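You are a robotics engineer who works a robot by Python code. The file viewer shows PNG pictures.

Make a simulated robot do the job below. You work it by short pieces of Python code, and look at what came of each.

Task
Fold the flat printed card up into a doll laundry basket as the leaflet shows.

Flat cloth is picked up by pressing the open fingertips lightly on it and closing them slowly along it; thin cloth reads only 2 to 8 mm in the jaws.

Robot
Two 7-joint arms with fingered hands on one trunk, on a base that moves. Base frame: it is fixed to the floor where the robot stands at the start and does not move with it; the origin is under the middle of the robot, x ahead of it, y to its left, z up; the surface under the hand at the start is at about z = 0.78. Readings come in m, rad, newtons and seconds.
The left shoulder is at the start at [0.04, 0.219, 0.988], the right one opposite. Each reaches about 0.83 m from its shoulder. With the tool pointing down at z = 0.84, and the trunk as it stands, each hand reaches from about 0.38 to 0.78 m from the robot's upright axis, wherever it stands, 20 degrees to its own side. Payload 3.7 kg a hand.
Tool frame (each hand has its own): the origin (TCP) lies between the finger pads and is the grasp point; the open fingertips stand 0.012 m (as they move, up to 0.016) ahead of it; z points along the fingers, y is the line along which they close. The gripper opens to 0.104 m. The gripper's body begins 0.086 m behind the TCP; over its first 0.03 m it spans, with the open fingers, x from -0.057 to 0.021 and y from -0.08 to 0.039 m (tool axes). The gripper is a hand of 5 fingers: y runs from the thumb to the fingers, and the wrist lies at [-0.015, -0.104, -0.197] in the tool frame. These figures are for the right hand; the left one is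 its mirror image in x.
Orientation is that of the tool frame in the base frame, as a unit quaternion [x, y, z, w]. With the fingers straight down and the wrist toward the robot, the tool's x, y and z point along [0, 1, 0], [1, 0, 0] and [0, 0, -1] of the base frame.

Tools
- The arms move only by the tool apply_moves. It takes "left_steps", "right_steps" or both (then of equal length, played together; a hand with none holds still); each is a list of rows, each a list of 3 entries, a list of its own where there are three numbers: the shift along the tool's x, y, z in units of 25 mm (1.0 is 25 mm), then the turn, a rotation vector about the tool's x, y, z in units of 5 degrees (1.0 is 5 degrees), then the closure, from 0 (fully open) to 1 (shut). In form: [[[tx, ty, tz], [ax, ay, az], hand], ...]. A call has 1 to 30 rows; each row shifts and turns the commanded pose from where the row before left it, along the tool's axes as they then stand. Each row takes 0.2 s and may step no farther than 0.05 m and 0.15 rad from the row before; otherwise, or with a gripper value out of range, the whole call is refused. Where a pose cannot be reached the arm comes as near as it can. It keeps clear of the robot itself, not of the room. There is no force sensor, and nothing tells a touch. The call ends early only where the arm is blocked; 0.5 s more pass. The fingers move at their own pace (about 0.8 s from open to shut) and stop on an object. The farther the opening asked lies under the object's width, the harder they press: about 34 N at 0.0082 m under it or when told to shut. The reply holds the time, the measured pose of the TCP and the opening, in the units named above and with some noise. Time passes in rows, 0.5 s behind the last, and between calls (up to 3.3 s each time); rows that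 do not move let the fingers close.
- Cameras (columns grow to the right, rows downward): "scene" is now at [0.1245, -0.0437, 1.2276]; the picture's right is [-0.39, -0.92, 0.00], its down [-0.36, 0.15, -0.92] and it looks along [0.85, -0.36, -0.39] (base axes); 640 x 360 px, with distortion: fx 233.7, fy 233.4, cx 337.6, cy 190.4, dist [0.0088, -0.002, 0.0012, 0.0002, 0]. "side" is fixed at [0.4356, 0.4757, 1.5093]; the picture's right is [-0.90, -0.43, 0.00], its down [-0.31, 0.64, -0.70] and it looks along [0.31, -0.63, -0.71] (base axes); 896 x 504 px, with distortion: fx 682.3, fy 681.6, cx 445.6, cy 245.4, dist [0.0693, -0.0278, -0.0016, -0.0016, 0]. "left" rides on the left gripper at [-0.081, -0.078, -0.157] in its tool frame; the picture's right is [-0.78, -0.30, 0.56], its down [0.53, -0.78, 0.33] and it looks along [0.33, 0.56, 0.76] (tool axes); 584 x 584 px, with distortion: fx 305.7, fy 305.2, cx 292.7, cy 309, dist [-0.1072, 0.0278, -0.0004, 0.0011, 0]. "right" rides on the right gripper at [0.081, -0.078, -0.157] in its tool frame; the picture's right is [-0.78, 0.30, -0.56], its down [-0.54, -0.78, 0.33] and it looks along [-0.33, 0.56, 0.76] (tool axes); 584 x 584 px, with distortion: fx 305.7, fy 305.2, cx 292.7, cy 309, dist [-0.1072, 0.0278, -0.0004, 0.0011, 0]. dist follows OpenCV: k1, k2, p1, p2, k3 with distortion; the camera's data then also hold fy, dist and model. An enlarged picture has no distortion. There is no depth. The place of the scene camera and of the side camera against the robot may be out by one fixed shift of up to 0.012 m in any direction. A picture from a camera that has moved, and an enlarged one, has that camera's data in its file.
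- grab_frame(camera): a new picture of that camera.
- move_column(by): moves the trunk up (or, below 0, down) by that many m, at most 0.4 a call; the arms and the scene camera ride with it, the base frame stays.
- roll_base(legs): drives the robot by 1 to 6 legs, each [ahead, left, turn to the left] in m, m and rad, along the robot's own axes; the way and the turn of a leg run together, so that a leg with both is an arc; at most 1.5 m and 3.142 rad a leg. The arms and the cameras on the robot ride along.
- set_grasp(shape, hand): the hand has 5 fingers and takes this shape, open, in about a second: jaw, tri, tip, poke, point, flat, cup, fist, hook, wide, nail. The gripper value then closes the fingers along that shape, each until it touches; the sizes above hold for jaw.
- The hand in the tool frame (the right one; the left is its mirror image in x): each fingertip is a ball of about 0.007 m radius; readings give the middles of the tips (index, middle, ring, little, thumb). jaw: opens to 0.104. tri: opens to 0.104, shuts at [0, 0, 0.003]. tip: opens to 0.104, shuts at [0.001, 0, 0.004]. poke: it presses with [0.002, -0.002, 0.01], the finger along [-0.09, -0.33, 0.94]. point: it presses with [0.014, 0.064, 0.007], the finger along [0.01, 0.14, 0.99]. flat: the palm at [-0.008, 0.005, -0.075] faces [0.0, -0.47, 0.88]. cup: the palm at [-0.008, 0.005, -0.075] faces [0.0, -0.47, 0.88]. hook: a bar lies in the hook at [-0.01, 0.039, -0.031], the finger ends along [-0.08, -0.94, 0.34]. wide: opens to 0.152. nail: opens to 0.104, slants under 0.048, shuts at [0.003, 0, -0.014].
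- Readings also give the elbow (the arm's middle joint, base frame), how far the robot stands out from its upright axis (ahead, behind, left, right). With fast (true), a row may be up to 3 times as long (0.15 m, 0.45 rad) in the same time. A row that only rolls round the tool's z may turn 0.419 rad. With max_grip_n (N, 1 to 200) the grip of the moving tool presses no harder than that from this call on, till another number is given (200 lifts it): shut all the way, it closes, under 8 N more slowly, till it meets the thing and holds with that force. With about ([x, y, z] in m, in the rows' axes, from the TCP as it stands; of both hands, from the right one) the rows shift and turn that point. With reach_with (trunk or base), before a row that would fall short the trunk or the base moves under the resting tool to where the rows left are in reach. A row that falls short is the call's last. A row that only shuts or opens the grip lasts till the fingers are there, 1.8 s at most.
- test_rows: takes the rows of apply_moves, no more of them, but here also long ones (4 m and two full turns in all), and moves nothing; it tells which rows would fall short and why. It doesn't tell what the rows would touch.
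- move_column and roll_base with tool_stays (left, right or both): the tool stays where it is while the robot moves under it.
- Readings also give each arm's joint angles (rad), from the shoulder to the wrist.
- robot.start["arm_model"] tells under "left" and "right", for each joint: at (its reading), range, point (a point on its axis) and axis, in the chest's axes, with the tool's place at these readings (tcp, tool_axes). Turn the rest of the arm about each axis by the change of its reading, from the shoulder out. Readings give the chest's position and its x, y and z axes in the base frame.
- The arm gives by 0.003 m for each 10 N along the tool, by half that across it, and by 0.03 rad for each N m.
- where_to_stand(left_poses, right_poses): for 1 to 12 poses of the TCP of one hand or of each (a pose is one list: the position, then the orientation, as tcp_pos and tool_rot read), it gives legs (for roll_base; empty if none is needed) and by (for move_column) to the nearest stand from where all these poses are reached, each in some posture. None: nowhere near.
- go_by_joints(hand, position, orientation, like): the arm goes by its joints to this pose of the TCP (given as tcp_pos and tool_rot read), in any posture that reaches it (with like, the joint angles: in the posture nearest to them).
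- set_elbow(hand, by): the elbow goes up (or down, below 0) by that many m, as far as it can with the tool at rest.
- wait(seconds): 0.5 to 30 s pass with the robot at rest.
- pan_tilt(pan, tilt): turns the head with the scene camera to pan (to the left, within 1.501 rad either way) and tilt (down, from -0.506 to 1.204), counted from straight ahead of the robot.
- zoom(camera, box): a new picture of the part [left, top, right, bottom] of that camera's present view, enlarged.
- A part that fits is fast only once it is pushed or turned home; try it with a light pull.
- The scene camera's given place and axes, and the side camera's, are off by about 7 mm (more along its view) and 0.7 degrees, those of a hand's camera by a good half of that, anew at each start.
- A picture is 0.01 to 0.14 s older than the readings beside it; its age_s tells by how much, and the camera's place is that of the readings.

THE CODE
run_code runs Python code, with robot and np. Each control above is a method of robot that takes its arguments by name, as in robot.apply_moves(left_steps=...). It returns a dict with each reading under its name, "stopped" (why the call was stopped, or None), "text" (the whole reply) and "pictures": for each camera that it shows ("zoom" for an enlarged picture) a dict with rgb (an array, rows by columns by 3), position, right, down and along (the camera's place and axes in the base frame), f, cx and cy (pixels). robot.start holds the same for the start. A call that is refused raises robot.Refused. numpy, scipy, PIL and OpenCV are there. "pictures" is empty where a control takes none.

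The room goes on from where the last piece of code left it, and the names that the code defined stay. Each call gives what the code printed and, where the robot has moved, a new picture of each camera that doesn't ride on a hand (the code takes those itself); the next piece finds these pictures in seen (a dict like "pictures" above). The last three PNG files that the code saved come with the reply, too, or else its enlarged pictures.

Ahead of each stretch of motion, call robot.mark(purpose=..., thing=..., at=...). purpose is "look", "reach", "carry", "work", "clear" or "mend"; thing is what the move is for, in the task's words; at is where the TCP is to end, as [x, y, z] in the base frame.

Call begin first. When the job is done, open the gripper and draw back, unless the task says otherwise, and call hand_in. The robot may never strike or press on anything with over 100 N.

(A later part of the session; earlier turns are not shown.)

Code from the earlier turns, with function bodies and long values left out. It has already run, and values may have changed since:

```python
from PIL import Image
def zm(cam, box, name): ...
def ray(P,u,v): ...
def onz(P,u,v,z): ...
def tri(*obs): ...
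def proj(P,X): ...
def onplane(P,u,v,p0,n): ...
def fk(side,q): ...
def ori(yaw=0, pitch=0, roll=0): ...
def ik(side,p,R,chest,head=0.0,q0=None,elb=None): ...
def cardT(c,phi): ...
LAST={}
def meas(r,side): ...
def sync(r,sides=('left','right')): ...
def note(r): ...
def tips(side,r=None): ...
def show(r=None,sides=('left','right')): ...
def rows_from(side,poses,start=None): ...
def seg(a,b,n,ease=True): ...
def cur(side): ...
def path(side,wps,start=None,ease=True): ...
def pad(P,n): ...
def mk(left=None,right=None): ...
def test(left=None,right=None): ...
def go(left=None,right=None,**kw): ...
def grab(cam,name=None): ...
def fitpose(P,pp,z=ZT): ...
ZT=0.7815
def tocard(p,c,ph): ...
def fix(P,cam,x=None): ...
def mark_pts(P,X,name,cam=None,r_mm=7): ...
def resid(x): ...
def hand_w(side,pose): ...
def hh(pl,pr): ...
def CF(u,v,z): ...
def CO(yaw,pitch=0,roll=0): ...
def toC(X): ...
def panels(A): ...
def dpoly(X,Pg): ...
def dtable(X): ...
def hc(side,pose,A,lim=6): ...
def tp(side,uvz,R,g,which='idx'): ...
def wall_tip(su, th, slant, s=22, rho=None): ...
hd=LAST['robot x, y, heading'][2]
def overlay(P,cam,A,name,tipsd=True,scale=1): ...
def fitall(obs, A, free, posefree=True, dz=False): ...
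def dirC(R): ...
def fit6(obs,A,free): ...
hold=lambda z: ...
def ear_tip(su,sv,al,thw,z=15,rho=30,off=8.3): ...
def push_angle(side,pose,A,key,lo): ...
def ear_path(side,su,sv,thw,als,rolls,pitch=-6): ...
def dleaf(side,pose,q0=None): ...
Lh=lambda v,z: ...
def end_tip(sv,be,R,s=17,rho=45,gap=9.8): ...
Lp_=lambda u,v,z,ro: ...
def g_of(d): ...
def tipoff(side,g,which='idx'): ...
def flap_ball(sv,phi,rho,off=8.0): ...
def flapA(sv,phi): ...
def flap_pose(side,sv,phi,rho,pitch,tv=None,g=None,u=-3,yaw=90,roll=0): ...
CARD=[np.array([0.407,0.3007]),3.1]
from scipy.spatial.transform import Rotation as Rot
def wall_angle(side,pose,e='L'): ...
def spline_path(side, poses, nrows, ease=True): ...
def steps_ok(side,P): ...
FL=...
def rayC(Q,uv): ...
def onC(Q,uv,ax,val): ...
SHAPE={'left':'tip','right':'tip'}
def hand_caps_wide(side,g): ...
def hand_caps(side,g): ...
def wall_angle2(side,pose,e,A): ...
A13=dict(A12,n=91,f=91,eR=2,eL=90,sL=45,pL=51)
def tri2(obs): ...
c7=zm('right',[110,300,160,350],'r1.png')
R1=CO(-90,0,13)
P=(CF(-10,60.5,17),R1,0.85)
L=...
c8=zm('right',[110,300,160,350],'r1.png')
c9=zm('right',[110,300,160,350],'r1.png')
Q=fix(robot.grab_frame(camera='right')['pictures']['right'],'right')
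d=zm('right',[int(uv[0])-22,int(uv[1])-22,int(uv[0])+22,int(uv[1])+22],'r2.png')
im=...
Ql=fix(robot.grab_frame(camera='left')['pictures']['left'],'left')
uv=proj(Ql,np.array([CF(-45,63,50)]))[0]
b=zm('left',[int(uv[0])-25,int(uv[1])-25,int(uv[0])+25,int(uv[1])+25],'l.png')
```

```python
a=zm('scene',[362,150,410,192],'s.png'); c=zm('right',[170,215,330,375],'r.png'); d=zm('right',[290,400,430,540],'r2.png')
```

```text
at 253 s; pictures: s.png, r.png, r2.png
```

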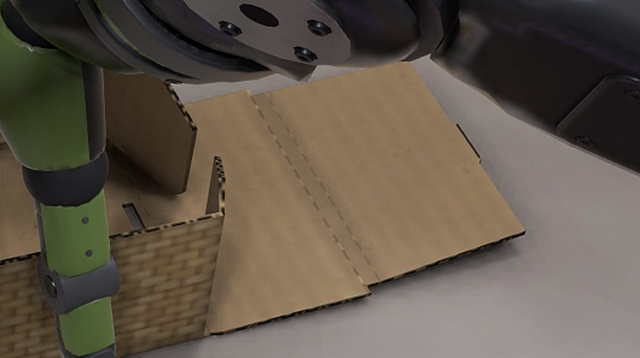

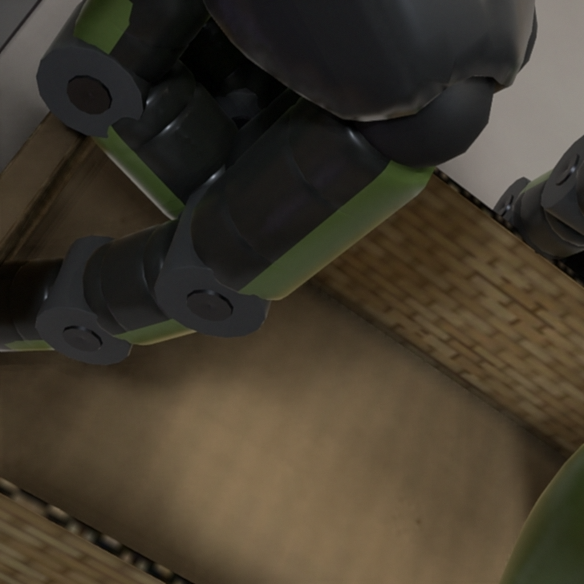

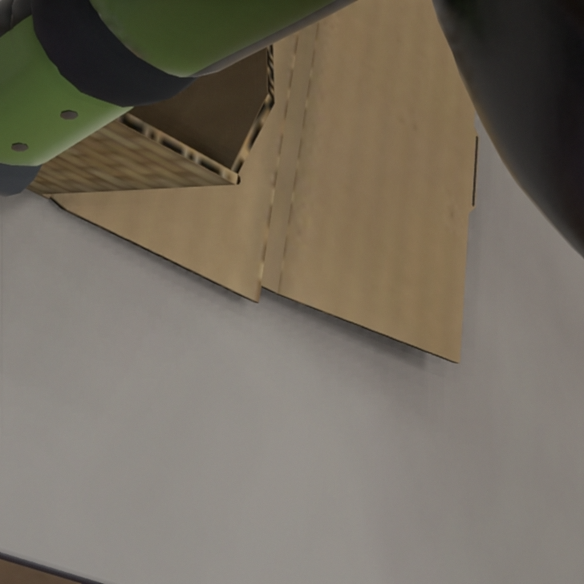

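```python
pts={'crease':((208,334),(57,201)),'wallend':((370,291),(258,300)),'stripA':((366,283),(261,287)),'stripB':((381,280),(279,293)),'flap':((524,231),(458,361)),'tabroot':((476,165),(469,212)),'tabtip':((480,158),(473,205))}
for k,(us,ur) in pts.items(): print(k,tri2([('scene',a,us),('right',d,ur)]))
Q=fix(c,'right')
print('far top',[onC(Q,uv,2,50) for uv in ((440,173),(584,281))],'far crease',[onC(Q,uv,2,0) for uv in ((310,283),(560,455))],'near top',[onC(Q,uv,2,50) for uv in ((0,483),(185,583))])
```

```text
crease (array([-48.9, -70.8,   2.1]), [0.2, 0.2])
wallend (array([ -48.2, -124. ,    1.6]), [1.2, 1.2])
stripA (array([ -45.9, -123.5,    2.7]), [1.4, 1.4])
stripB (array([ -45.3, -129.2,    1.7]), [1.2, 1.2])
flap (array([ -42.5, -178.9,    5.3]), [1.0, 1.0])
tabroot (array([ -12.4, -178.1,    6.1]), [0.4, 0.4])
tabtip (array([  -9.5, -181.1,    5. ]), [0.8, 0.8])
far top [array([44.5,  7.2, 50. ]), array([ 44.3, -28.5,  50. ])] far crease [array([43.7,  7.9,  0. ]), array([ 42.6, -65.1,   0. ])] near top [array([-45. ,  44.5,  50. ]), array([-45.1,  17.6,  50. ])]
at 253 s; pictures: none, as the robot has not moved
```

```python
R2=CO(-90,-6,5)
P=(CF(-7,63,20),R2,0.96); print(hh(P,cur('right')))
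L=[(CF(-9,62.5,22),CO(-90,-1,11),0.93),(CF(-8,62.5,25),CO(-90,-4,8),0.92),(CF(-7,63,23),R2,0.92),(CF(-7,63,21),R2,0.96),(CF(-7,63,20),R2,0.96),(CF(-7,63,16),R2,0.96),(CF(-7,63,13),R2,0.96)]
if hh(P,cur('right'))[0]>8:
    go(L,max_grip_n=8); show(sides=('left',)); print(toC(tips('left')))
    c10=zm('right',[110,300,160,350],'r1.png')
    Image.fromarray(np.hstack([c9['rgb'],c10['rgb']])).save('r.png')
    c=zm('right',[130,230,230,330],'r2.png'); a=zm('scene',[305,158,348,200],'s.png')
```

```text
(19, 'palm', 'palm')
t 254.6 stopped None chest [-0.0953, 0.4326, 1.0712] base [-0.0985, 0.4352, -0.354]
left tcp [0.3995 0.3347 0.8018] err mm [ 1.5 -1.4  7.3] rot err [-0.5 -0.2  0.1] w 0.011 q [1.014, 0.504, -0.93, 1.546, 1.325, -1.379, -0.339] elb [0.2967, 0.6748, 0.9291]
   tips tool [[-0.0015, 0.0056, 0.0017], [0.0085, -0.0017, -0.0588], [0.0245, -0.0049, -0.0648], [0.0363, -0.0055, -0.07], [-0.0016, -0.0109, 0.0014]]
   idx,thumb world [0.398  0.3292 0.7997] [0.3974 0.3456 0.8016]
[[-7.2556 56.1672 18.2055]
 [ 7.8252 57.6577 78.0711]
 [24.2932 60.2865 82.9836]
 [36.491  60.3993 87.2074]
 [-7.2154 72.5628 20.0857]]
at 255 s; pictures: scene, side, r.png, r2.png, s.png
```

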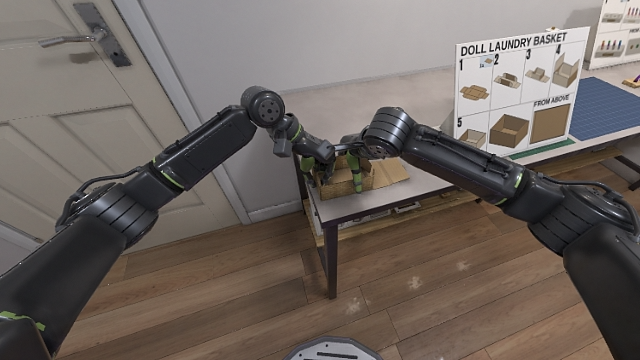

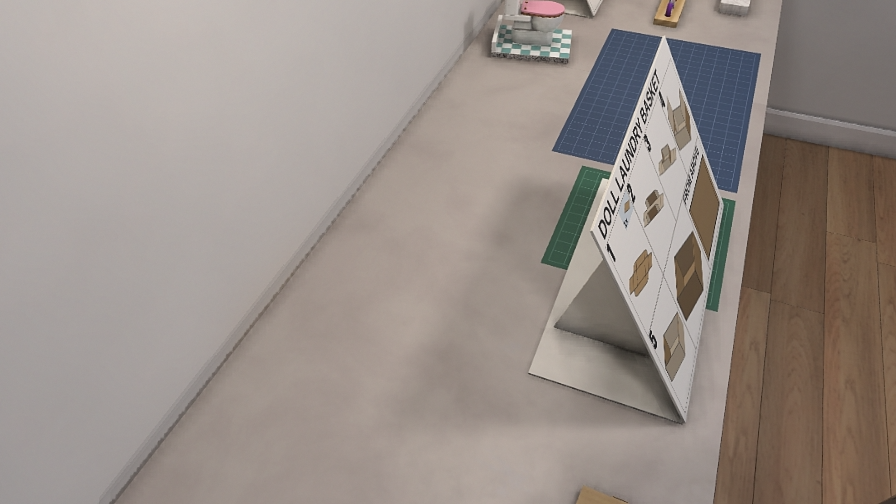

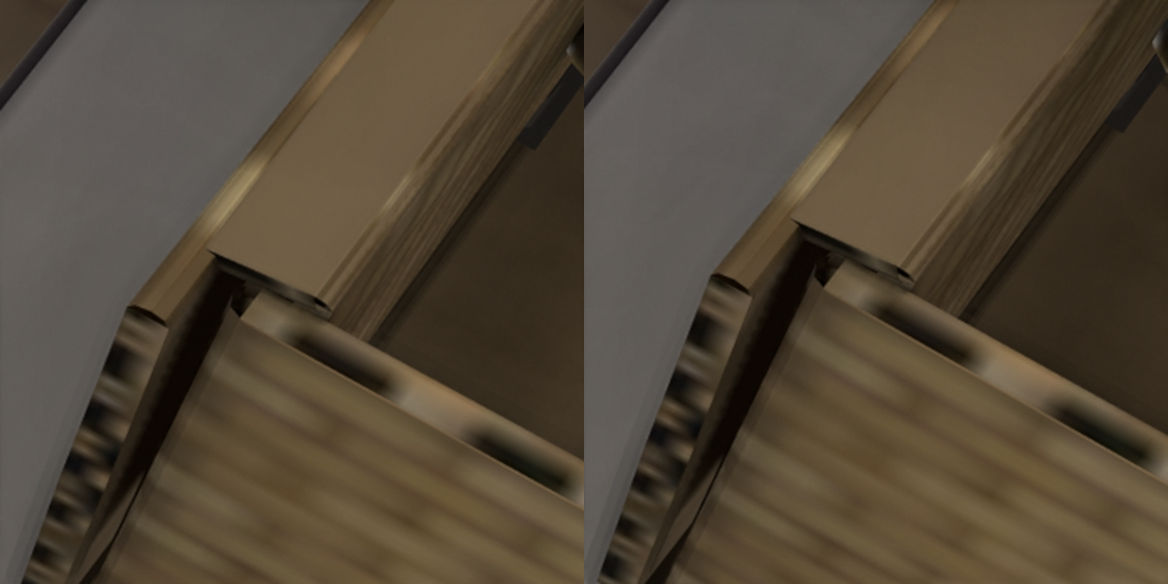

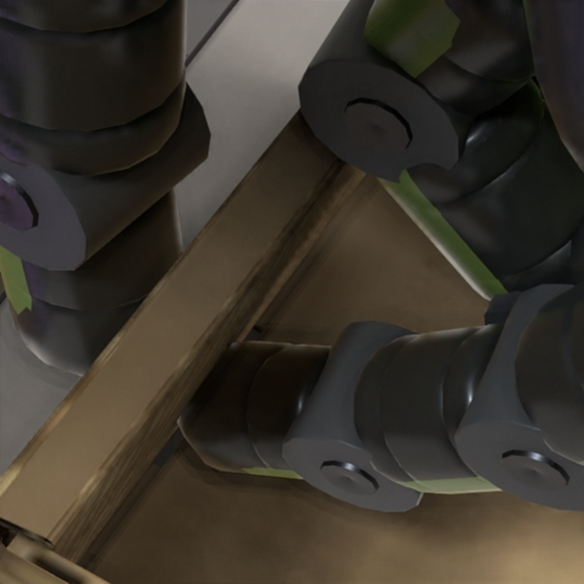

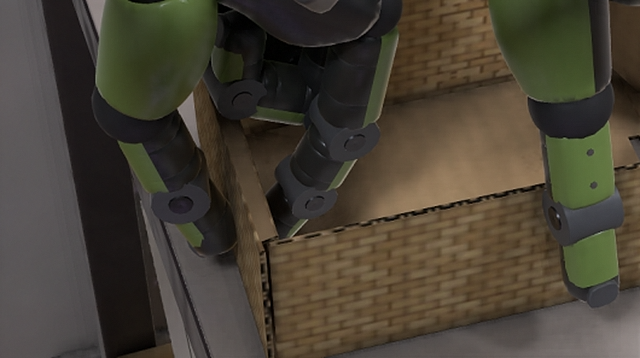

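```python
go([(CF(-7,62.5,13),R2,0.88),(CF(-7,62,13),R2,0.82),(CF(-7,62,13),R2,0.82)],max_grip_n=15); show(sides=('left',)); print(toC(tips('left')))
c11=zm('right',[110,300,160,350],'r1.png')
Image.fromarray(np.hstack([c10['rgb'],c11['rgb']])).save('r.png')
c=zm('right',[130,230,230,330],'r2.png'); a=zm('scene',[305,158,348,200],'s.png')
```

```text
t 256.1 stopped None chest [-0.096, 0.4328, 1.0716] base [-0.0985, 0.4352, -0.354]
left tcp [0.3981 0.3333 0.8001] err mm [ 0.  -1.8  5.6] rot err [-0.2 -0.3 -0. ] w 0.0179 q [1.014, 0.503, -0.932, 1.545, 1.319, -1.377, -0.339] elb [0.2931, 0.6693, 0.9301]
   tips tool [[-0.0012, 0.0109, 0.0025], [0.0077, -0.002, -0.0608], [0.0245, -0.0049, -0.0648], [0.0363, -0.0055, -0.07], [-0.0013, -0.0138, 0.002]]
   idx,thumb world [0.397  0.3227 0.7966] [0.3962 0.3472 0.7996]
[[-8.5346 49.6507 15.116 ]
 [ 5.6104 56.0422 78.453 ]
 [22.7062 58.5078 81.3353]
 [34.8956 58.5671 85.5843]
 [-8.369  74.172  18.1209]]
at 256 s; pictures: scene, side, r.png, r2.png, s.png
```

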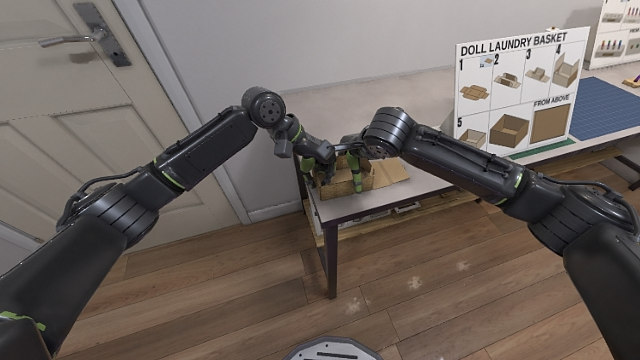

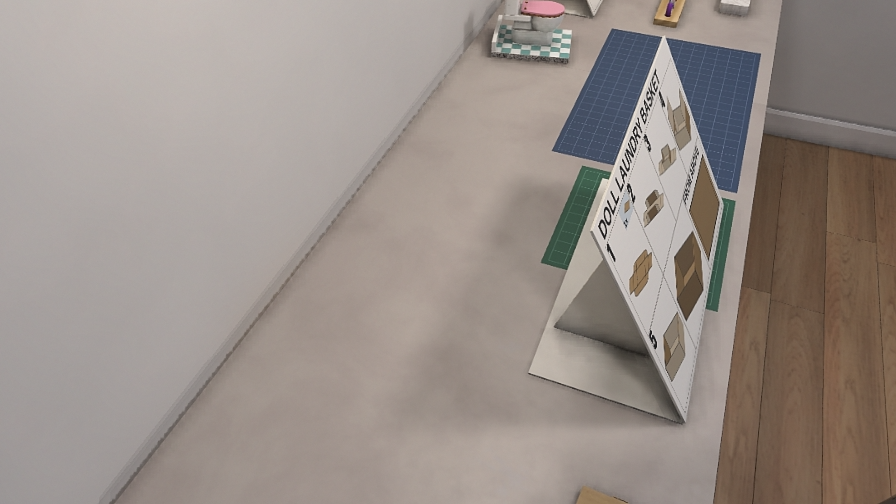

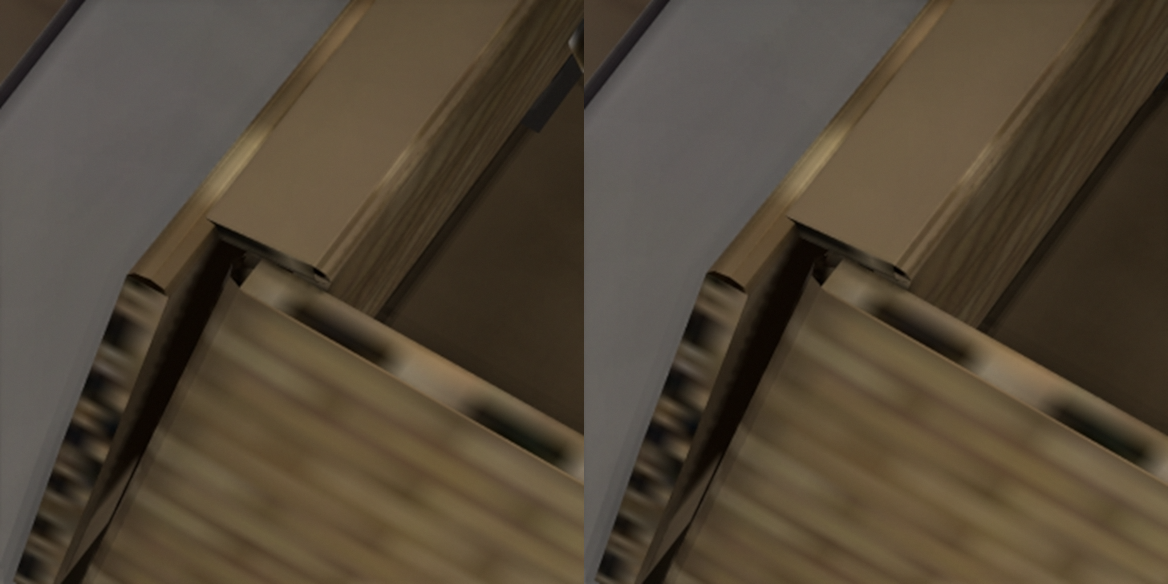

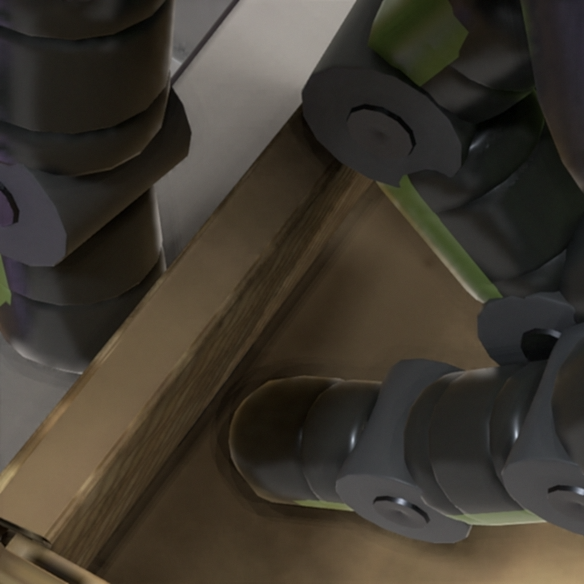

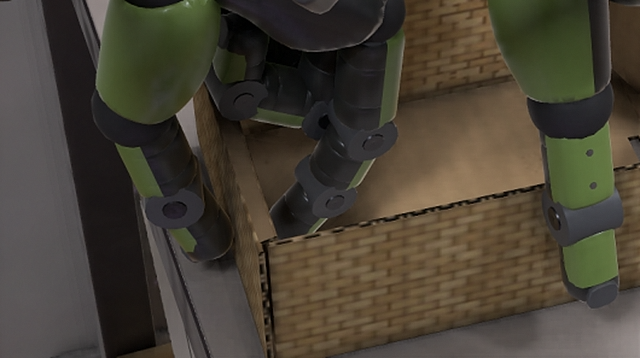

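```python
note(robot.wait(seconds=25)); show(sides=('left',))
c12=zm('right',[110,300,160,350],'r1.png')
go([(CF(-7,62,z),R2,0.82) for z in (15,17,19,21,23)]); show(sides=('left',)); print(toC(tips('left')))
c13=zm('right',[110,300,160,350],'r1.png')
Image.fromarray(np.hstack([c12['rgb'],c13['rgb']])).save('r.png')
c=zm('right',[130,230,230,330],'r2.png'); a=zm('scene',[305,158,348,200],'s.png')
```

```text
t 281.1 stopped None chest [-0.0962, 0.4328, 1.0716] base [-0.0985, 0.4352, -0.354]
left tcp [0.3978 0.333  0.8006] err mm [-0.3 -2.1  6.1] rot err [-0.  -0.3 -0. ] w 0.0194 q [1.016, 0.501, -0.934, 1.545, 1.319, -1.379, -0.339] elb [0.2961, 0.6709, 0.931]
   tips tool [[-0.0004, 0.0116, 0.0035], [0.0094, -0.0023, -0.06], [0.0245, -0.0049, -0.0648], [0.0363, -0.0055, -0.07], [-0.0002, -0.013, 0.0009]]
   idx,thumb world [0.3975 0.3218 0.796 ] [0.3971 0.346  0.8011]
t 282.6 stopped None chest [-0.0963, 0.4329, 1.0702] base [-0.0985, 0.4352, -0.354]
left tcp [0.3992 0.3364 0.8037] err mm [ 1.1  1.3 -0.8] rot err [-0.  -0.1  0.1] w 0.0189 q [1.021, 0.506, -0.93, 1.55, 1.326, -1.393, -0.332] elb [0.2968, 0.6738, 0.9308]
   tips tool [[-0.0004, 0.0116, 0.0035], [0.0091, -0.0021, -0.0582], [0.0245, -0.0049, -0.0648], [0.0363, -0.0055, -0.07], [-0.0009, -0.0121, 0.0011]]
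   idx,thumb world [0.3989 0.3252 0.7991] [0.3978 0.3485 0.8039]
[[-6.5931 52.116  17.5669]
 [ 8.2486 59.3629 79.3086]
 [24.1767 61.4873 84.8168]
 [36.3823 61.5632 89.0191]
 [-6.7111 75.4389 22.438 ]]
at 283 s; pictures: scene, side, r.png, r2.png, s.png
```

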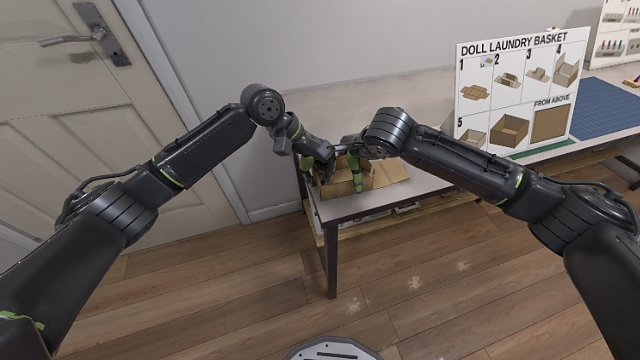

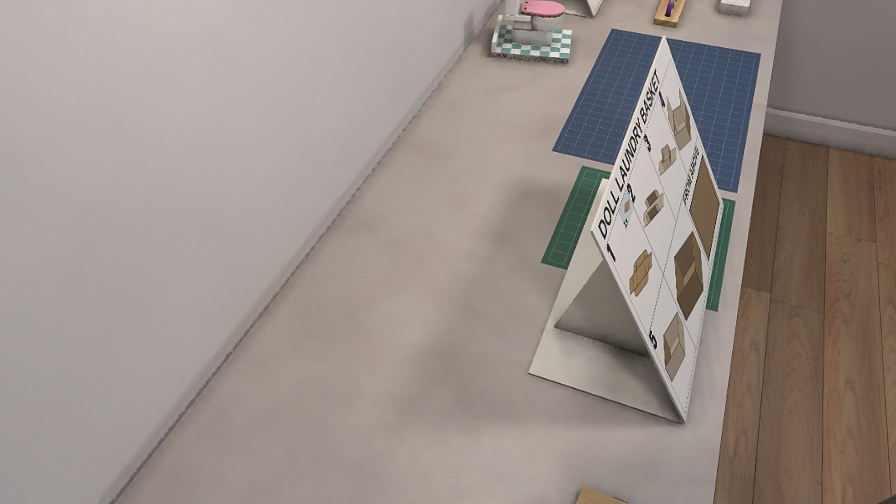

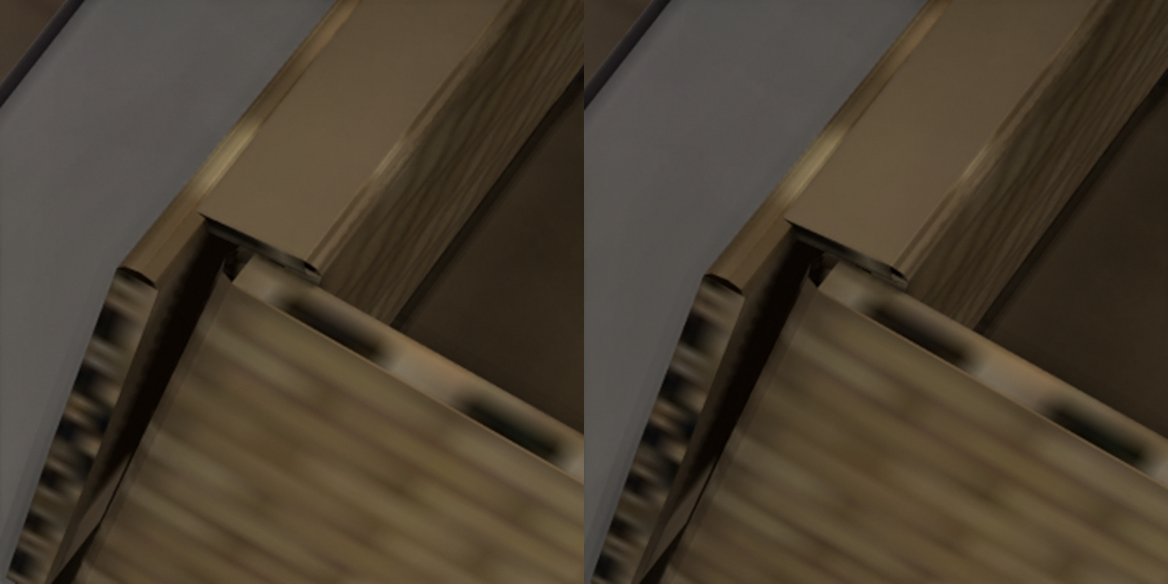

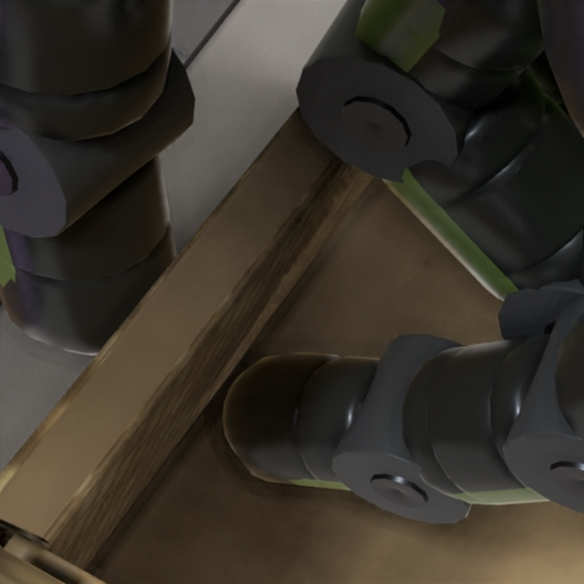

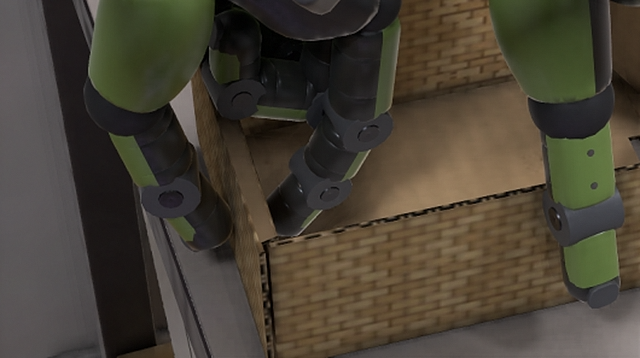

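```python
robot.mark(purpose='clear',thing='left end wall of the card',at=CF(-5,63,36).tolist())
go([(CF(-7,62,25),R2,0.74),(CF(-6,62,30),CO(-90,-4,4),0.66),(CF(-5,63,36),CO(-90,-1,2),0.6)]); show(sides=('left',)); print(toC(tips('left')))
note(robot.wait(seconds=3))
c14=zm('right',[110,300,160,350],'r1.png')
Image.fromarray(np.hstack([c13['rgb'],c14['rgb']])).save('r.png')
c=zm('right',[130,230,230,330],'r2.png'); a=zm('scene',[305,158,348,200],'s.png')
```

```text
t 283.6 stopped None chest [-0.0963, 0.4331, 1.0703] base [-0.0985, 0.4352, -0.354]
left tcp [0.4015 0.3361 0.8195] err mm [ 1.5 -0.   2. ] rot err [-0.  -0.2  0.2] w 0.0414 q [0.988, 0.555, -0.888, 1.639, 1.312, -1.323, -0.332] elb [0.2922, 0.6893, 0.9303]
   tips tool [[-0.0005, 0.0278, 0.0041], [0.0086, -0.0033, -0.0473], [0.0251, -0.0073, -0.0563], [0.0363, -0.0078, -0.0625], [0.0001, -0.0295, 0.0026]]
   idx,thumb world [0.4021 0.3084 0.815 ] [0.4002 0.3656 0.8174]
[[-4.0781 35.1678 33.4544]
 [ 6.5609 65.4398 85.0529]
 [23.3267 69.3433 93.5921]
 [34.7161 69.7766 99.4423]
 [-3.5864 92.4366 35.8909]]
at 287 s; pictures: scene, side, r.png, r2.png, s.png
```

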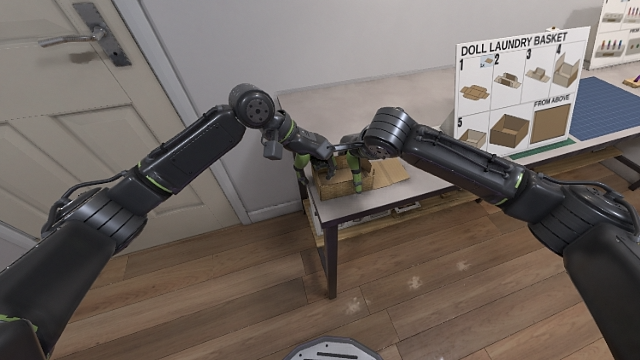

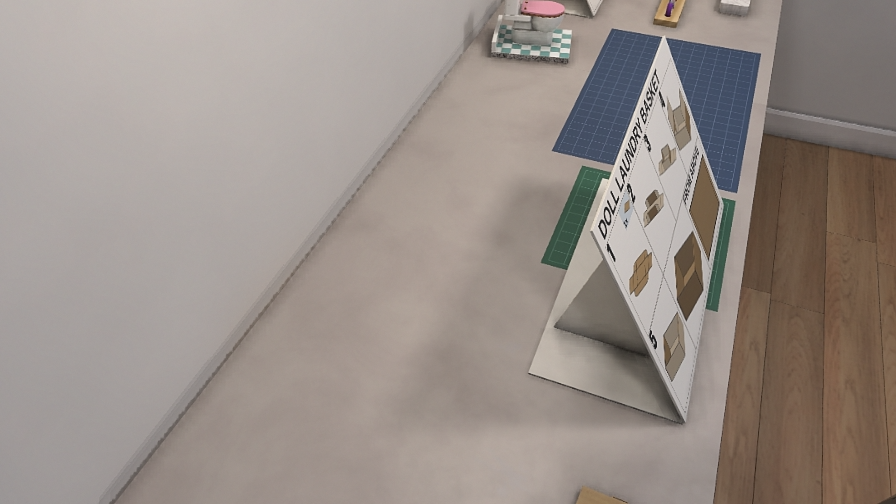

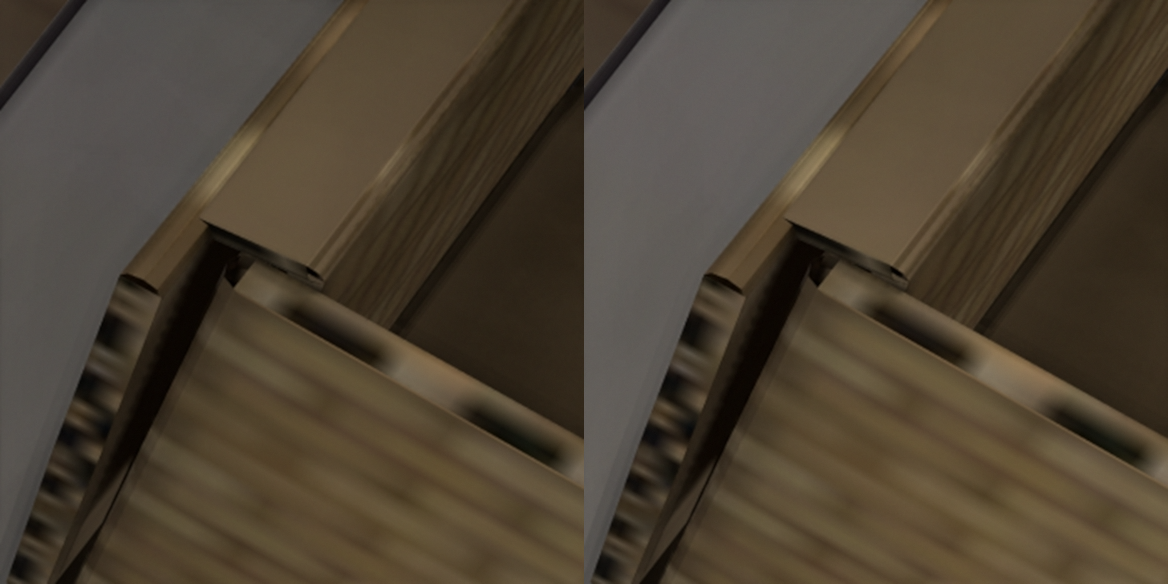

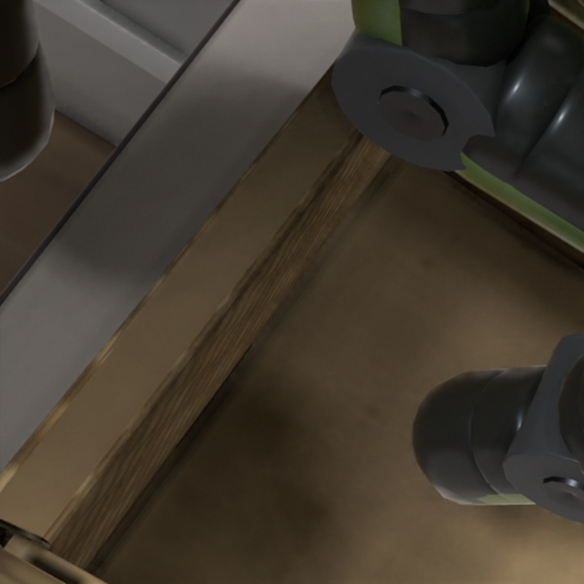

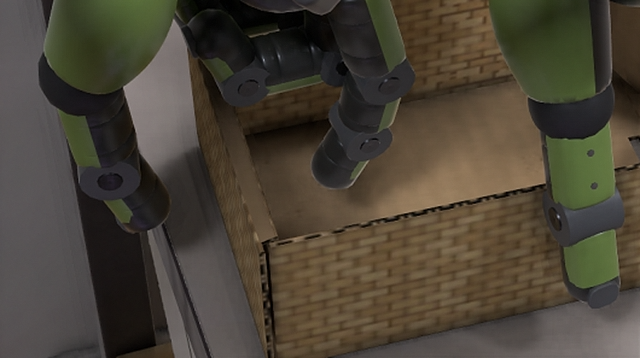

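```python
OLD=[np.array([0.4065,0.2725]),2.3]
NEW=[np.array([0.415,0.245]),-43.0]
def Tc(Cd): 
    return np.array([Cd[0][0],Cd[0][1],ZT]),Rot.from_euler('z',Cd[1],degrees=True).as_matrix()
def moved(pose,C0,C1,dz=0):
    o0,R0_=Tc(C0); o1,R1_=Tc(C1); D=R1_@R0_.T
    return (o1+D@(pose[0]-o0)+np.array([0,0,dz]),D@pose[1],pose[2])
pr=cur('right'); pr=(pr[0],pr[1],0.35)
def mid(C0,C1,s): return [C0[0]+(C1[0]-C0[0])*s,C0[1]+(C1[1]-C0[1])*s]
Rcarry=[pr,pr,moved(pr,OLD,OLD,0.003)]
for s,dz in zip((0.06,0.18,0.34,0.5,0.66,0.82,0.94,1.0,1.0),(7,9,9,9,9,9,7,3,0)): Rcarry.append(moved(pr,OLD,mid(OLD,NEW,s),dz/1000))
keep=[CARD[0].copy(),CARD[1]]
up1=(CF(-4,66,72),CO(-90,0,0),0.5)
CARD[0]=NEW[0].copy(); CARD[1]=NEW[1]
Lwait=(CF(-25,150,95),CO(-15,0,0),0.3)
L=spline_path('left',[cur('left'),up1,(np.array([0.45,0.37,0.885]),ori(-75),0.4),Lwait],12)
print(steps_ok('left',L),steps_ok('right',Rcarry),[hh(l,r_) for l,r_ in zip(L,Rcarry)])
print(robot.test_rows(**mk(L,Rcarry))['text'])
chest=np.array(LAST['chest position'])
q=LAST['right_joint angles']
SHAPE['right']='tip'
for nm,P in [('start',tp('right',(-10,-170,-4),CO(90,30,0),0)),('mid',tp('right',(-8,-125,42),CO(90,22,0),0)),('up',tp('right',(-5,-74.5,46),CO(90,12,0),0))]+[(str(f[0]),flap_pose('right',-1,*f)) for f in FL[::2]]+[('press',(CF(-7,-63,13),CO(90,-6,-5),0.9))]:
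    q,e,er,pt=ik('right',P[0],P[1],chest,hd,q); print(nm,np.round(P[0],3),np.round(q,2),round(e*1000,1),dleaf('right',P,q)[0],hc('right',P,{},30).get('table'))
SHAPE['right']='wide'
q=LAST['left_joint angles']
for P in (Lwait,(CF(0,23,32),CO(0,2,0),0.35)):
    q,e,er,pt=ik('left',P[0],P[1],chest,hd,q); print(np.round(P[0],3),np.round(q,2),round(e*1000,1))
CARD[0]=keep[0]; CARD[1]=keep[1]
print([ (j['range']) for j in robot.start['arm_model']['right']['joints']] if 'joints' in robot.start['arm_model']['right'] else robot.start['arm_model']['right'].keys())
```

```text
[0.019 0.084] [0.004 0.127] [(19, 'mid', 'palm'), (21, 'mid', 'palm'), (22, 'idx1', 'palm'), (26, 'idx1', 'palm'), (36, 'idx1', 'palm'), (46, 'palm', 'cam'), (50, 'palm', 'cam'), (48, 'th1', 'cam'), (44, 'th1', 'cam'), (40, 'cam', 'cam'), (36, 'cam', 'cam'), (32, 'cam', 'cam')]
every row is in reach
left fingertips at the last pose, as now bent (base frame): [[0.514, 0.348, 0.873], [0.504, 0.379, 0.924], [0.516, 0.391, 0.933], [0.525, 0.398, 0.939], [0.484, 0.397, 0.874]]
right fingertips at the last pose, as now bent (base frame): [[0.444, 0.194, 0.812], [0.43, 0.185, 0.811], [0.417, 0.173, 0.814], [0.412, 0.158, 0.836], [0.355, 0.27, 0.81]]
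start [0.257 0.09  0.75 ] [ 0.17  0.59 -0.04  1.68  1.64 -1.24 -1.13] 0.0 117 ('idx3', 15.1)
mid [0.287 0.119 0.804] [ 0.38  0.59 -0.17  1.8   1.44 -1.3  -0.79] 0.0 131 None
up [0.322 0.152 0.817] [ 0.6   0.49 -0.36  1.76  1.23 -1.42 -0.59] 0.0 147 None
22 [0.334 0.162 0.859] [ 0.71  0.46 -0.37  1.76  1.24 -1.48 -0.5 ] 0.0 158 None
62 [0.363 0.194 0.852] [ 0.69  0.38 -0.39  1.7   1.21 -1.37 -0.55] 0.0 158 None
100 [0.376 0.208 0.834] [ 0.66  0.34 -0.4   1.66  1.19 -1.3  -0.6 ] 0.0 152 None
135 [0.374 0.206 0.821] [ 0.75  0.32 -0.5   1.61  1.09 -1.42 -0.51] 0.0 156 ('th3', 26.5)
163 [0.371 0.202 0.816] [ 0.82  0.31 -0.57  1.57  1.04 -1.52 -0.46] 0.0 160 ('th3', 25.2)
180 [0.368 0.199 0.813] [ 0.82  0.31 -0.57  1.57  1.04 -1.53 -0.45] 0.0 160 ('idx3', 22.3)
press [0.367 0.204 0.794] [ 0.87  0.26 -0.62  1.44  1.04 -1.59 -0.45] 0.0 145 ('idx3', 2.5)
[0.499 0.372 0.876] [ 1.11  0.59 -0.83  1.53  1.11 -1.35  0.04] 0.0
[0.431 0.262 0.814] [ 0.98  0.33 -0.96  1.64  0.61 -1.38  0.59] 0.0
dict_keys(['at', 'range', 'point', 'axis', 'slides', 'tcp', 'tool_axes'])
at 287 s; pictures: scene, side
```

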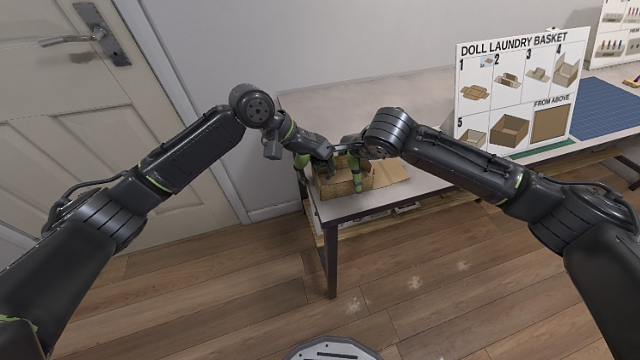

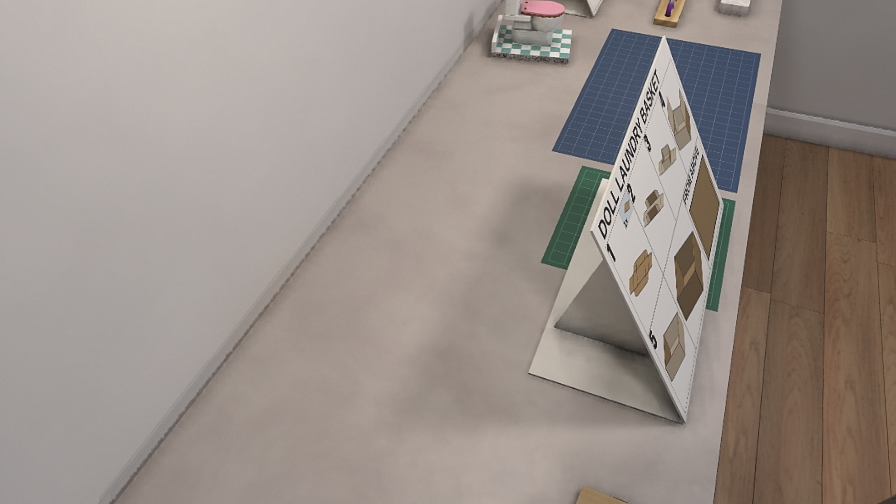

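```python
CARD[0]=NEW[0].copy(); CARD[1]=NEW[1]
Lwait=(CF(-10,160,95),CO(-15,0,0),0.3)
CARD[0]=keep[0]; CARD[1]=keep[1]
L=[(CF(-5,64,46),CO(-90,0,1),0.57),(CF(-4,65,62),CO(-89,0,0),0.53),(CF(-2,69,78),CO(-87,0,0),0.5)]
L+=spline_path('left',[L[-1],(np.array([0.45,0.37,0.88]),ori(-73),0.4),Lwait],9,ease=False)
print(steps_ok('left',L),min(hh(l,r_)[0] for l,r_ in zip(L,Rcarry)))
robot.mark(purpose='carry',thing='half-folded basket, turning its open end to the table edge',at=Rcarry[-1][0].tolist())
go(L,Rcarry); show()
CARD[0]=NEW[0].copy(); CARD[1]=NEW[1]
A14={'n':93,'f':91,'eL':89,'sL':90,'pL':90,'nL':90,'fL':90,'nR':69,'fR':74,'eR':2}
Q=fix(seen['scene'],'scene') if False else None
a=zm('scene',[300,135,420,235],'s.png'); c=zm('right',[100,220,420,540],'r.png'); b=zm('left',[150,150,450,450],'l.png')
overlay(a,'scene',A14,'s.png'); overlay(c,'right',A14,'r.png'); overlay(b,'left',A14,'l.png')
```

```text
[0.017 0.055] 21
t 289.8 stopped None chest [-0.096, 0.4335, 1.0726] base [-0.0985, 0.4352, -0.354]
left tcp [0.5182 0.3682 0.877 ] err mm [ 1.4 -0.6  0.5] rot err [0.  0.  0.2] w 0.0723 q [1.148, 0.565, -0.855, 1.438, 1.127, -1.318, -0.01] elb [0.3089, 0.6856, 0.974]
   tips tool [[-0.0002, 0.0426, 0.0043], [0.0078, -0.003, -0.0471], [0.0245, -0.0073, -0.0562], [0.0363, -0.0078, -0.0625], [0.0002, -0.0429, 0.0034]]
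   idx,thumb world [0.5407 0.332  0.8727] [0.4955 0.4046 0.8736]
right tcp [0.3976 0.2304 0.8154] err mm [-1.7  1.   1.9] rot err [ 0.1 -0.2  0.2] w 0.098 q [1.155, 0.206, -1.253, 1.616, 0.459, -1.824, 1.524] elb [0.1211, 0.0694, 0.9505]
   tips tool [[0.0055, 0.0604, 0.0017], [-0.0116, 0.0522, 0.004], [-0.0282, 0.0511, -0.0008], [-0.0432, 0.0599, -0.0217], [0.0007, -0.0624, 0.0004]]
   idx,thumb world [0.4457 0.1935 0.8159] [0.3523 0.2732 0.8127]
at 290 s; pictures: scene, side, s.png, r.png, l.png
```

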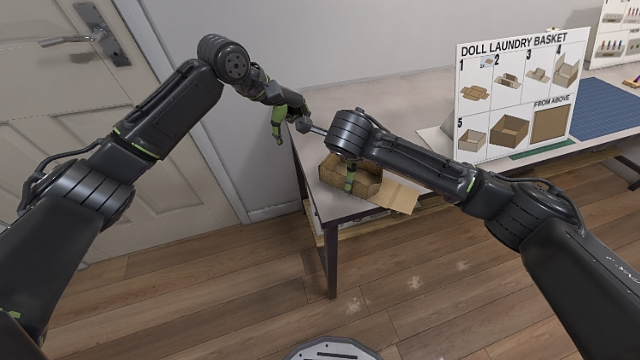

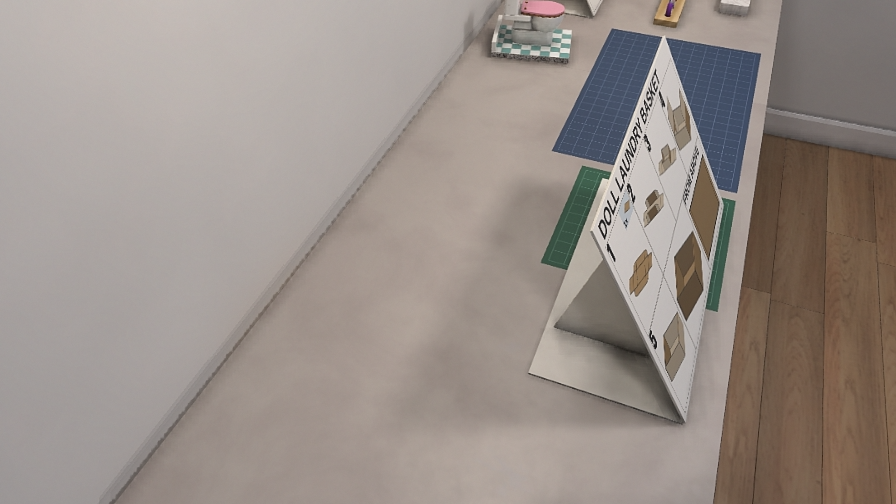

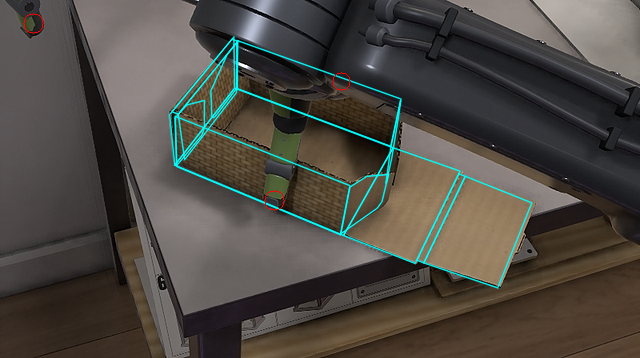

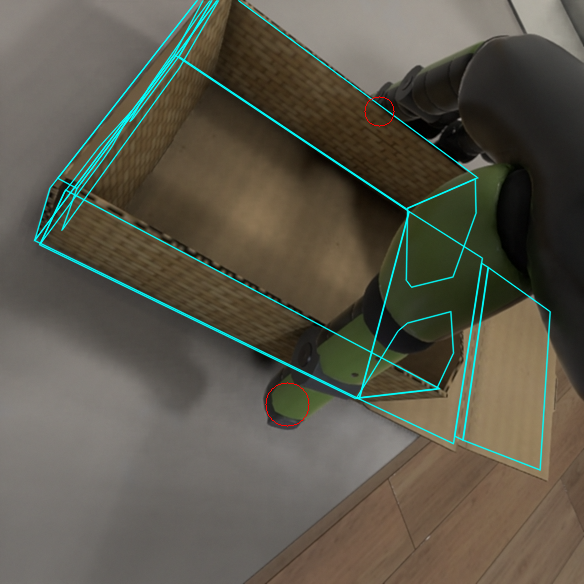

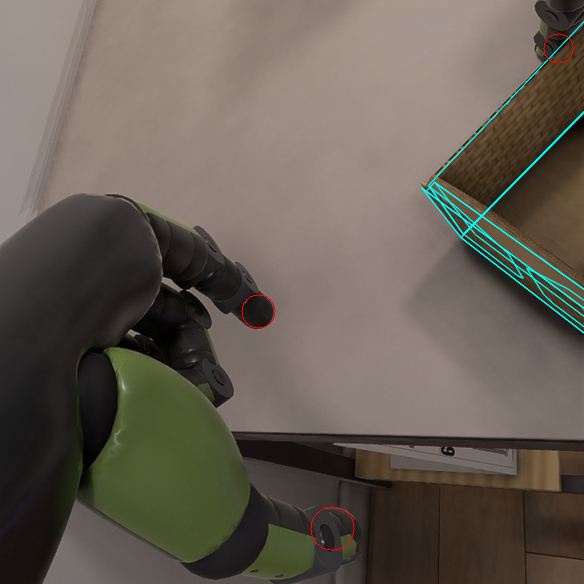

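```python
c15=zm('right',[110,300,160,350],'r1.png')
Image.fromarray(np.hstack([c14['rgb'],c15['rgb']])).save('r.png')
c=zm('right',[115,215,255,355],'r2.png'); a=zm('scene',[322,145,372,190],'s.png')
```

```text
at 290 s; pictures: r.png, r2.png, s.png
```

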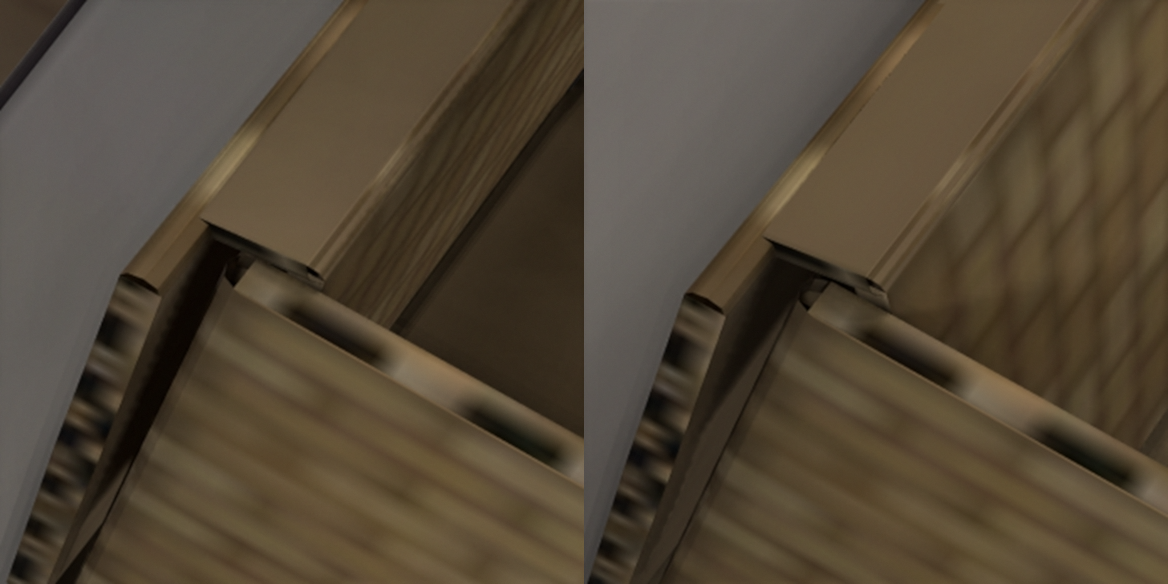

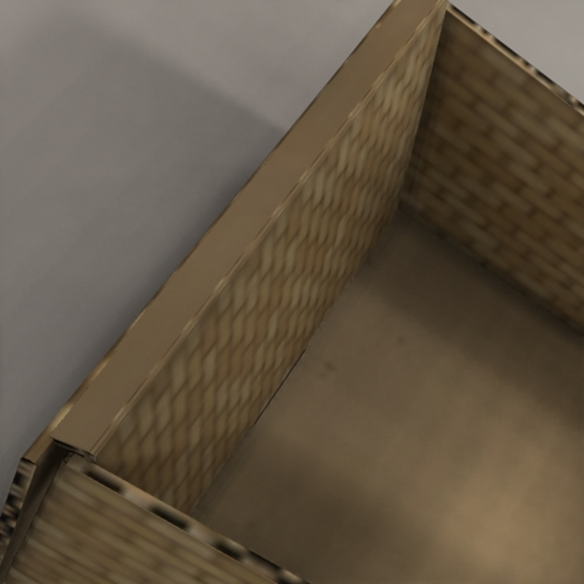

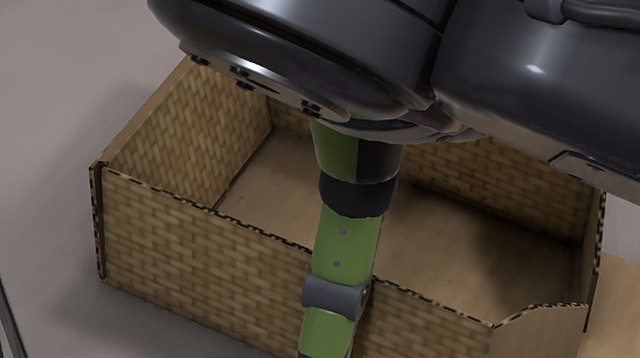

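```python
a=zm('scene',[330,158,350,178],'s.png')
Image.fromarray(np.clip((a['rgb']/255.)**0.7*290,0,255).astype(np.uint8)).save('s.png')
c=zm('right',[160,280,205,325],'r.png')
Image.fromarray(np.clip((c['rgb']/255.)**0.6*310,0,255).astype(np.uint8)).save('r.png')
Ql=fix(robot.grab_frame(camera='left')['pictures']['left'],'left'); print(toC(Ql['position']),toC(fix(a,'scene')['position']),toC(fix(c,'right')['position']))
print(np.round(proj(Ql,np.array([CF(0,55,0),CF(-43,63,51),CF(43,63,51)]))))
b=zm('left',[355,215,545,405],'l.png')
```

```text
[-108.9275  103.1756  254.0998] [-385.3356 -162.3434  461.9761] [-92.982   54.6073 190.5919]
[[438. 288.]
 [465. 306.]
 [377. 241.]]
at 290 s; pictures: s.png, r.png, l.png
```

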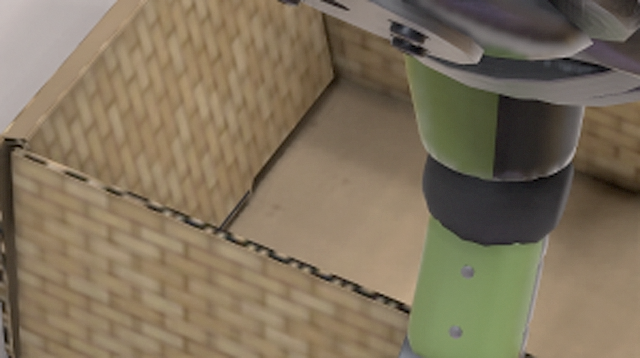

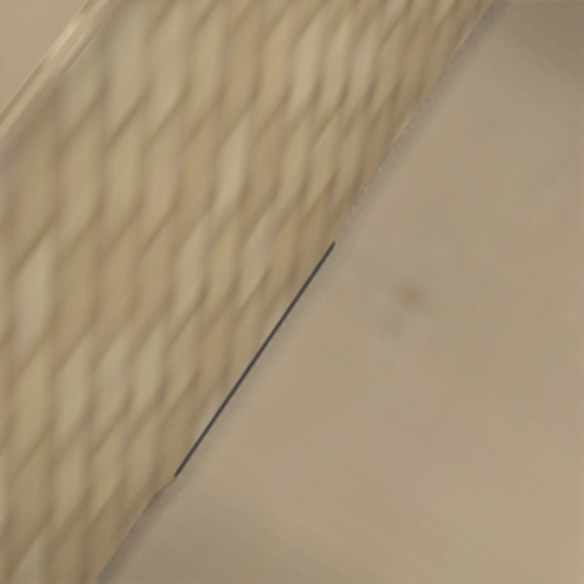

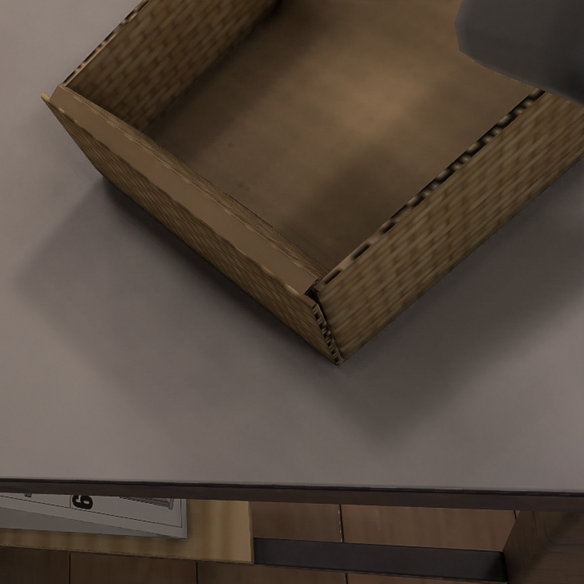

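```python
pr,Rn,gr=cur('right')
robot.mark(purpose='mend',thing='left inner flap, whose tab came out in the carry',at=pr.tolist())
go(None,[(pr,Rn,0.27),(pr,Rn,0.27)]); show(sides=('right',))
c16=zm('right',[110,300,160,350],'r1.png')
Image.fromarray(np.hstack([c15['rgb'],c16['rgb']])).save('r.png')
c=zm('right',[105,205,275,375],'r2.png'); a=zm('scene',[315,140,375,195],'s.png')
```

```text
t 291.1 stopped None chest [-0.0957, 0.4333, 1.0726] base [-0.0985, 0.4352, -0.354]
right tcp [0.3986 0.2295 0.8132] err mm [-0.7  0.1 -0.3] rot err [0.1 0.  0.1] w 0.1134 q [1.154, 0.206, -1.253, 1.614, 0.461, -1.822, 1.524] elb [0.1211, 0.0694, 0.9505]
   tips tool [[0.0064, 0.0619, 0.0011], [-0.0111, 0.0627, 0.0027], [-0.0268, 0.063, -0.002], [-0.0426, 0.0598, -0.0218], [0.0004, -0.0626, -0.0018]]
   idx,thumb world [0.4484 0.1921 0.8142] [0.3529 0.2724 0.8129]
at 291 s; pictures: scene, side, r.png, r2.png, s.png
```

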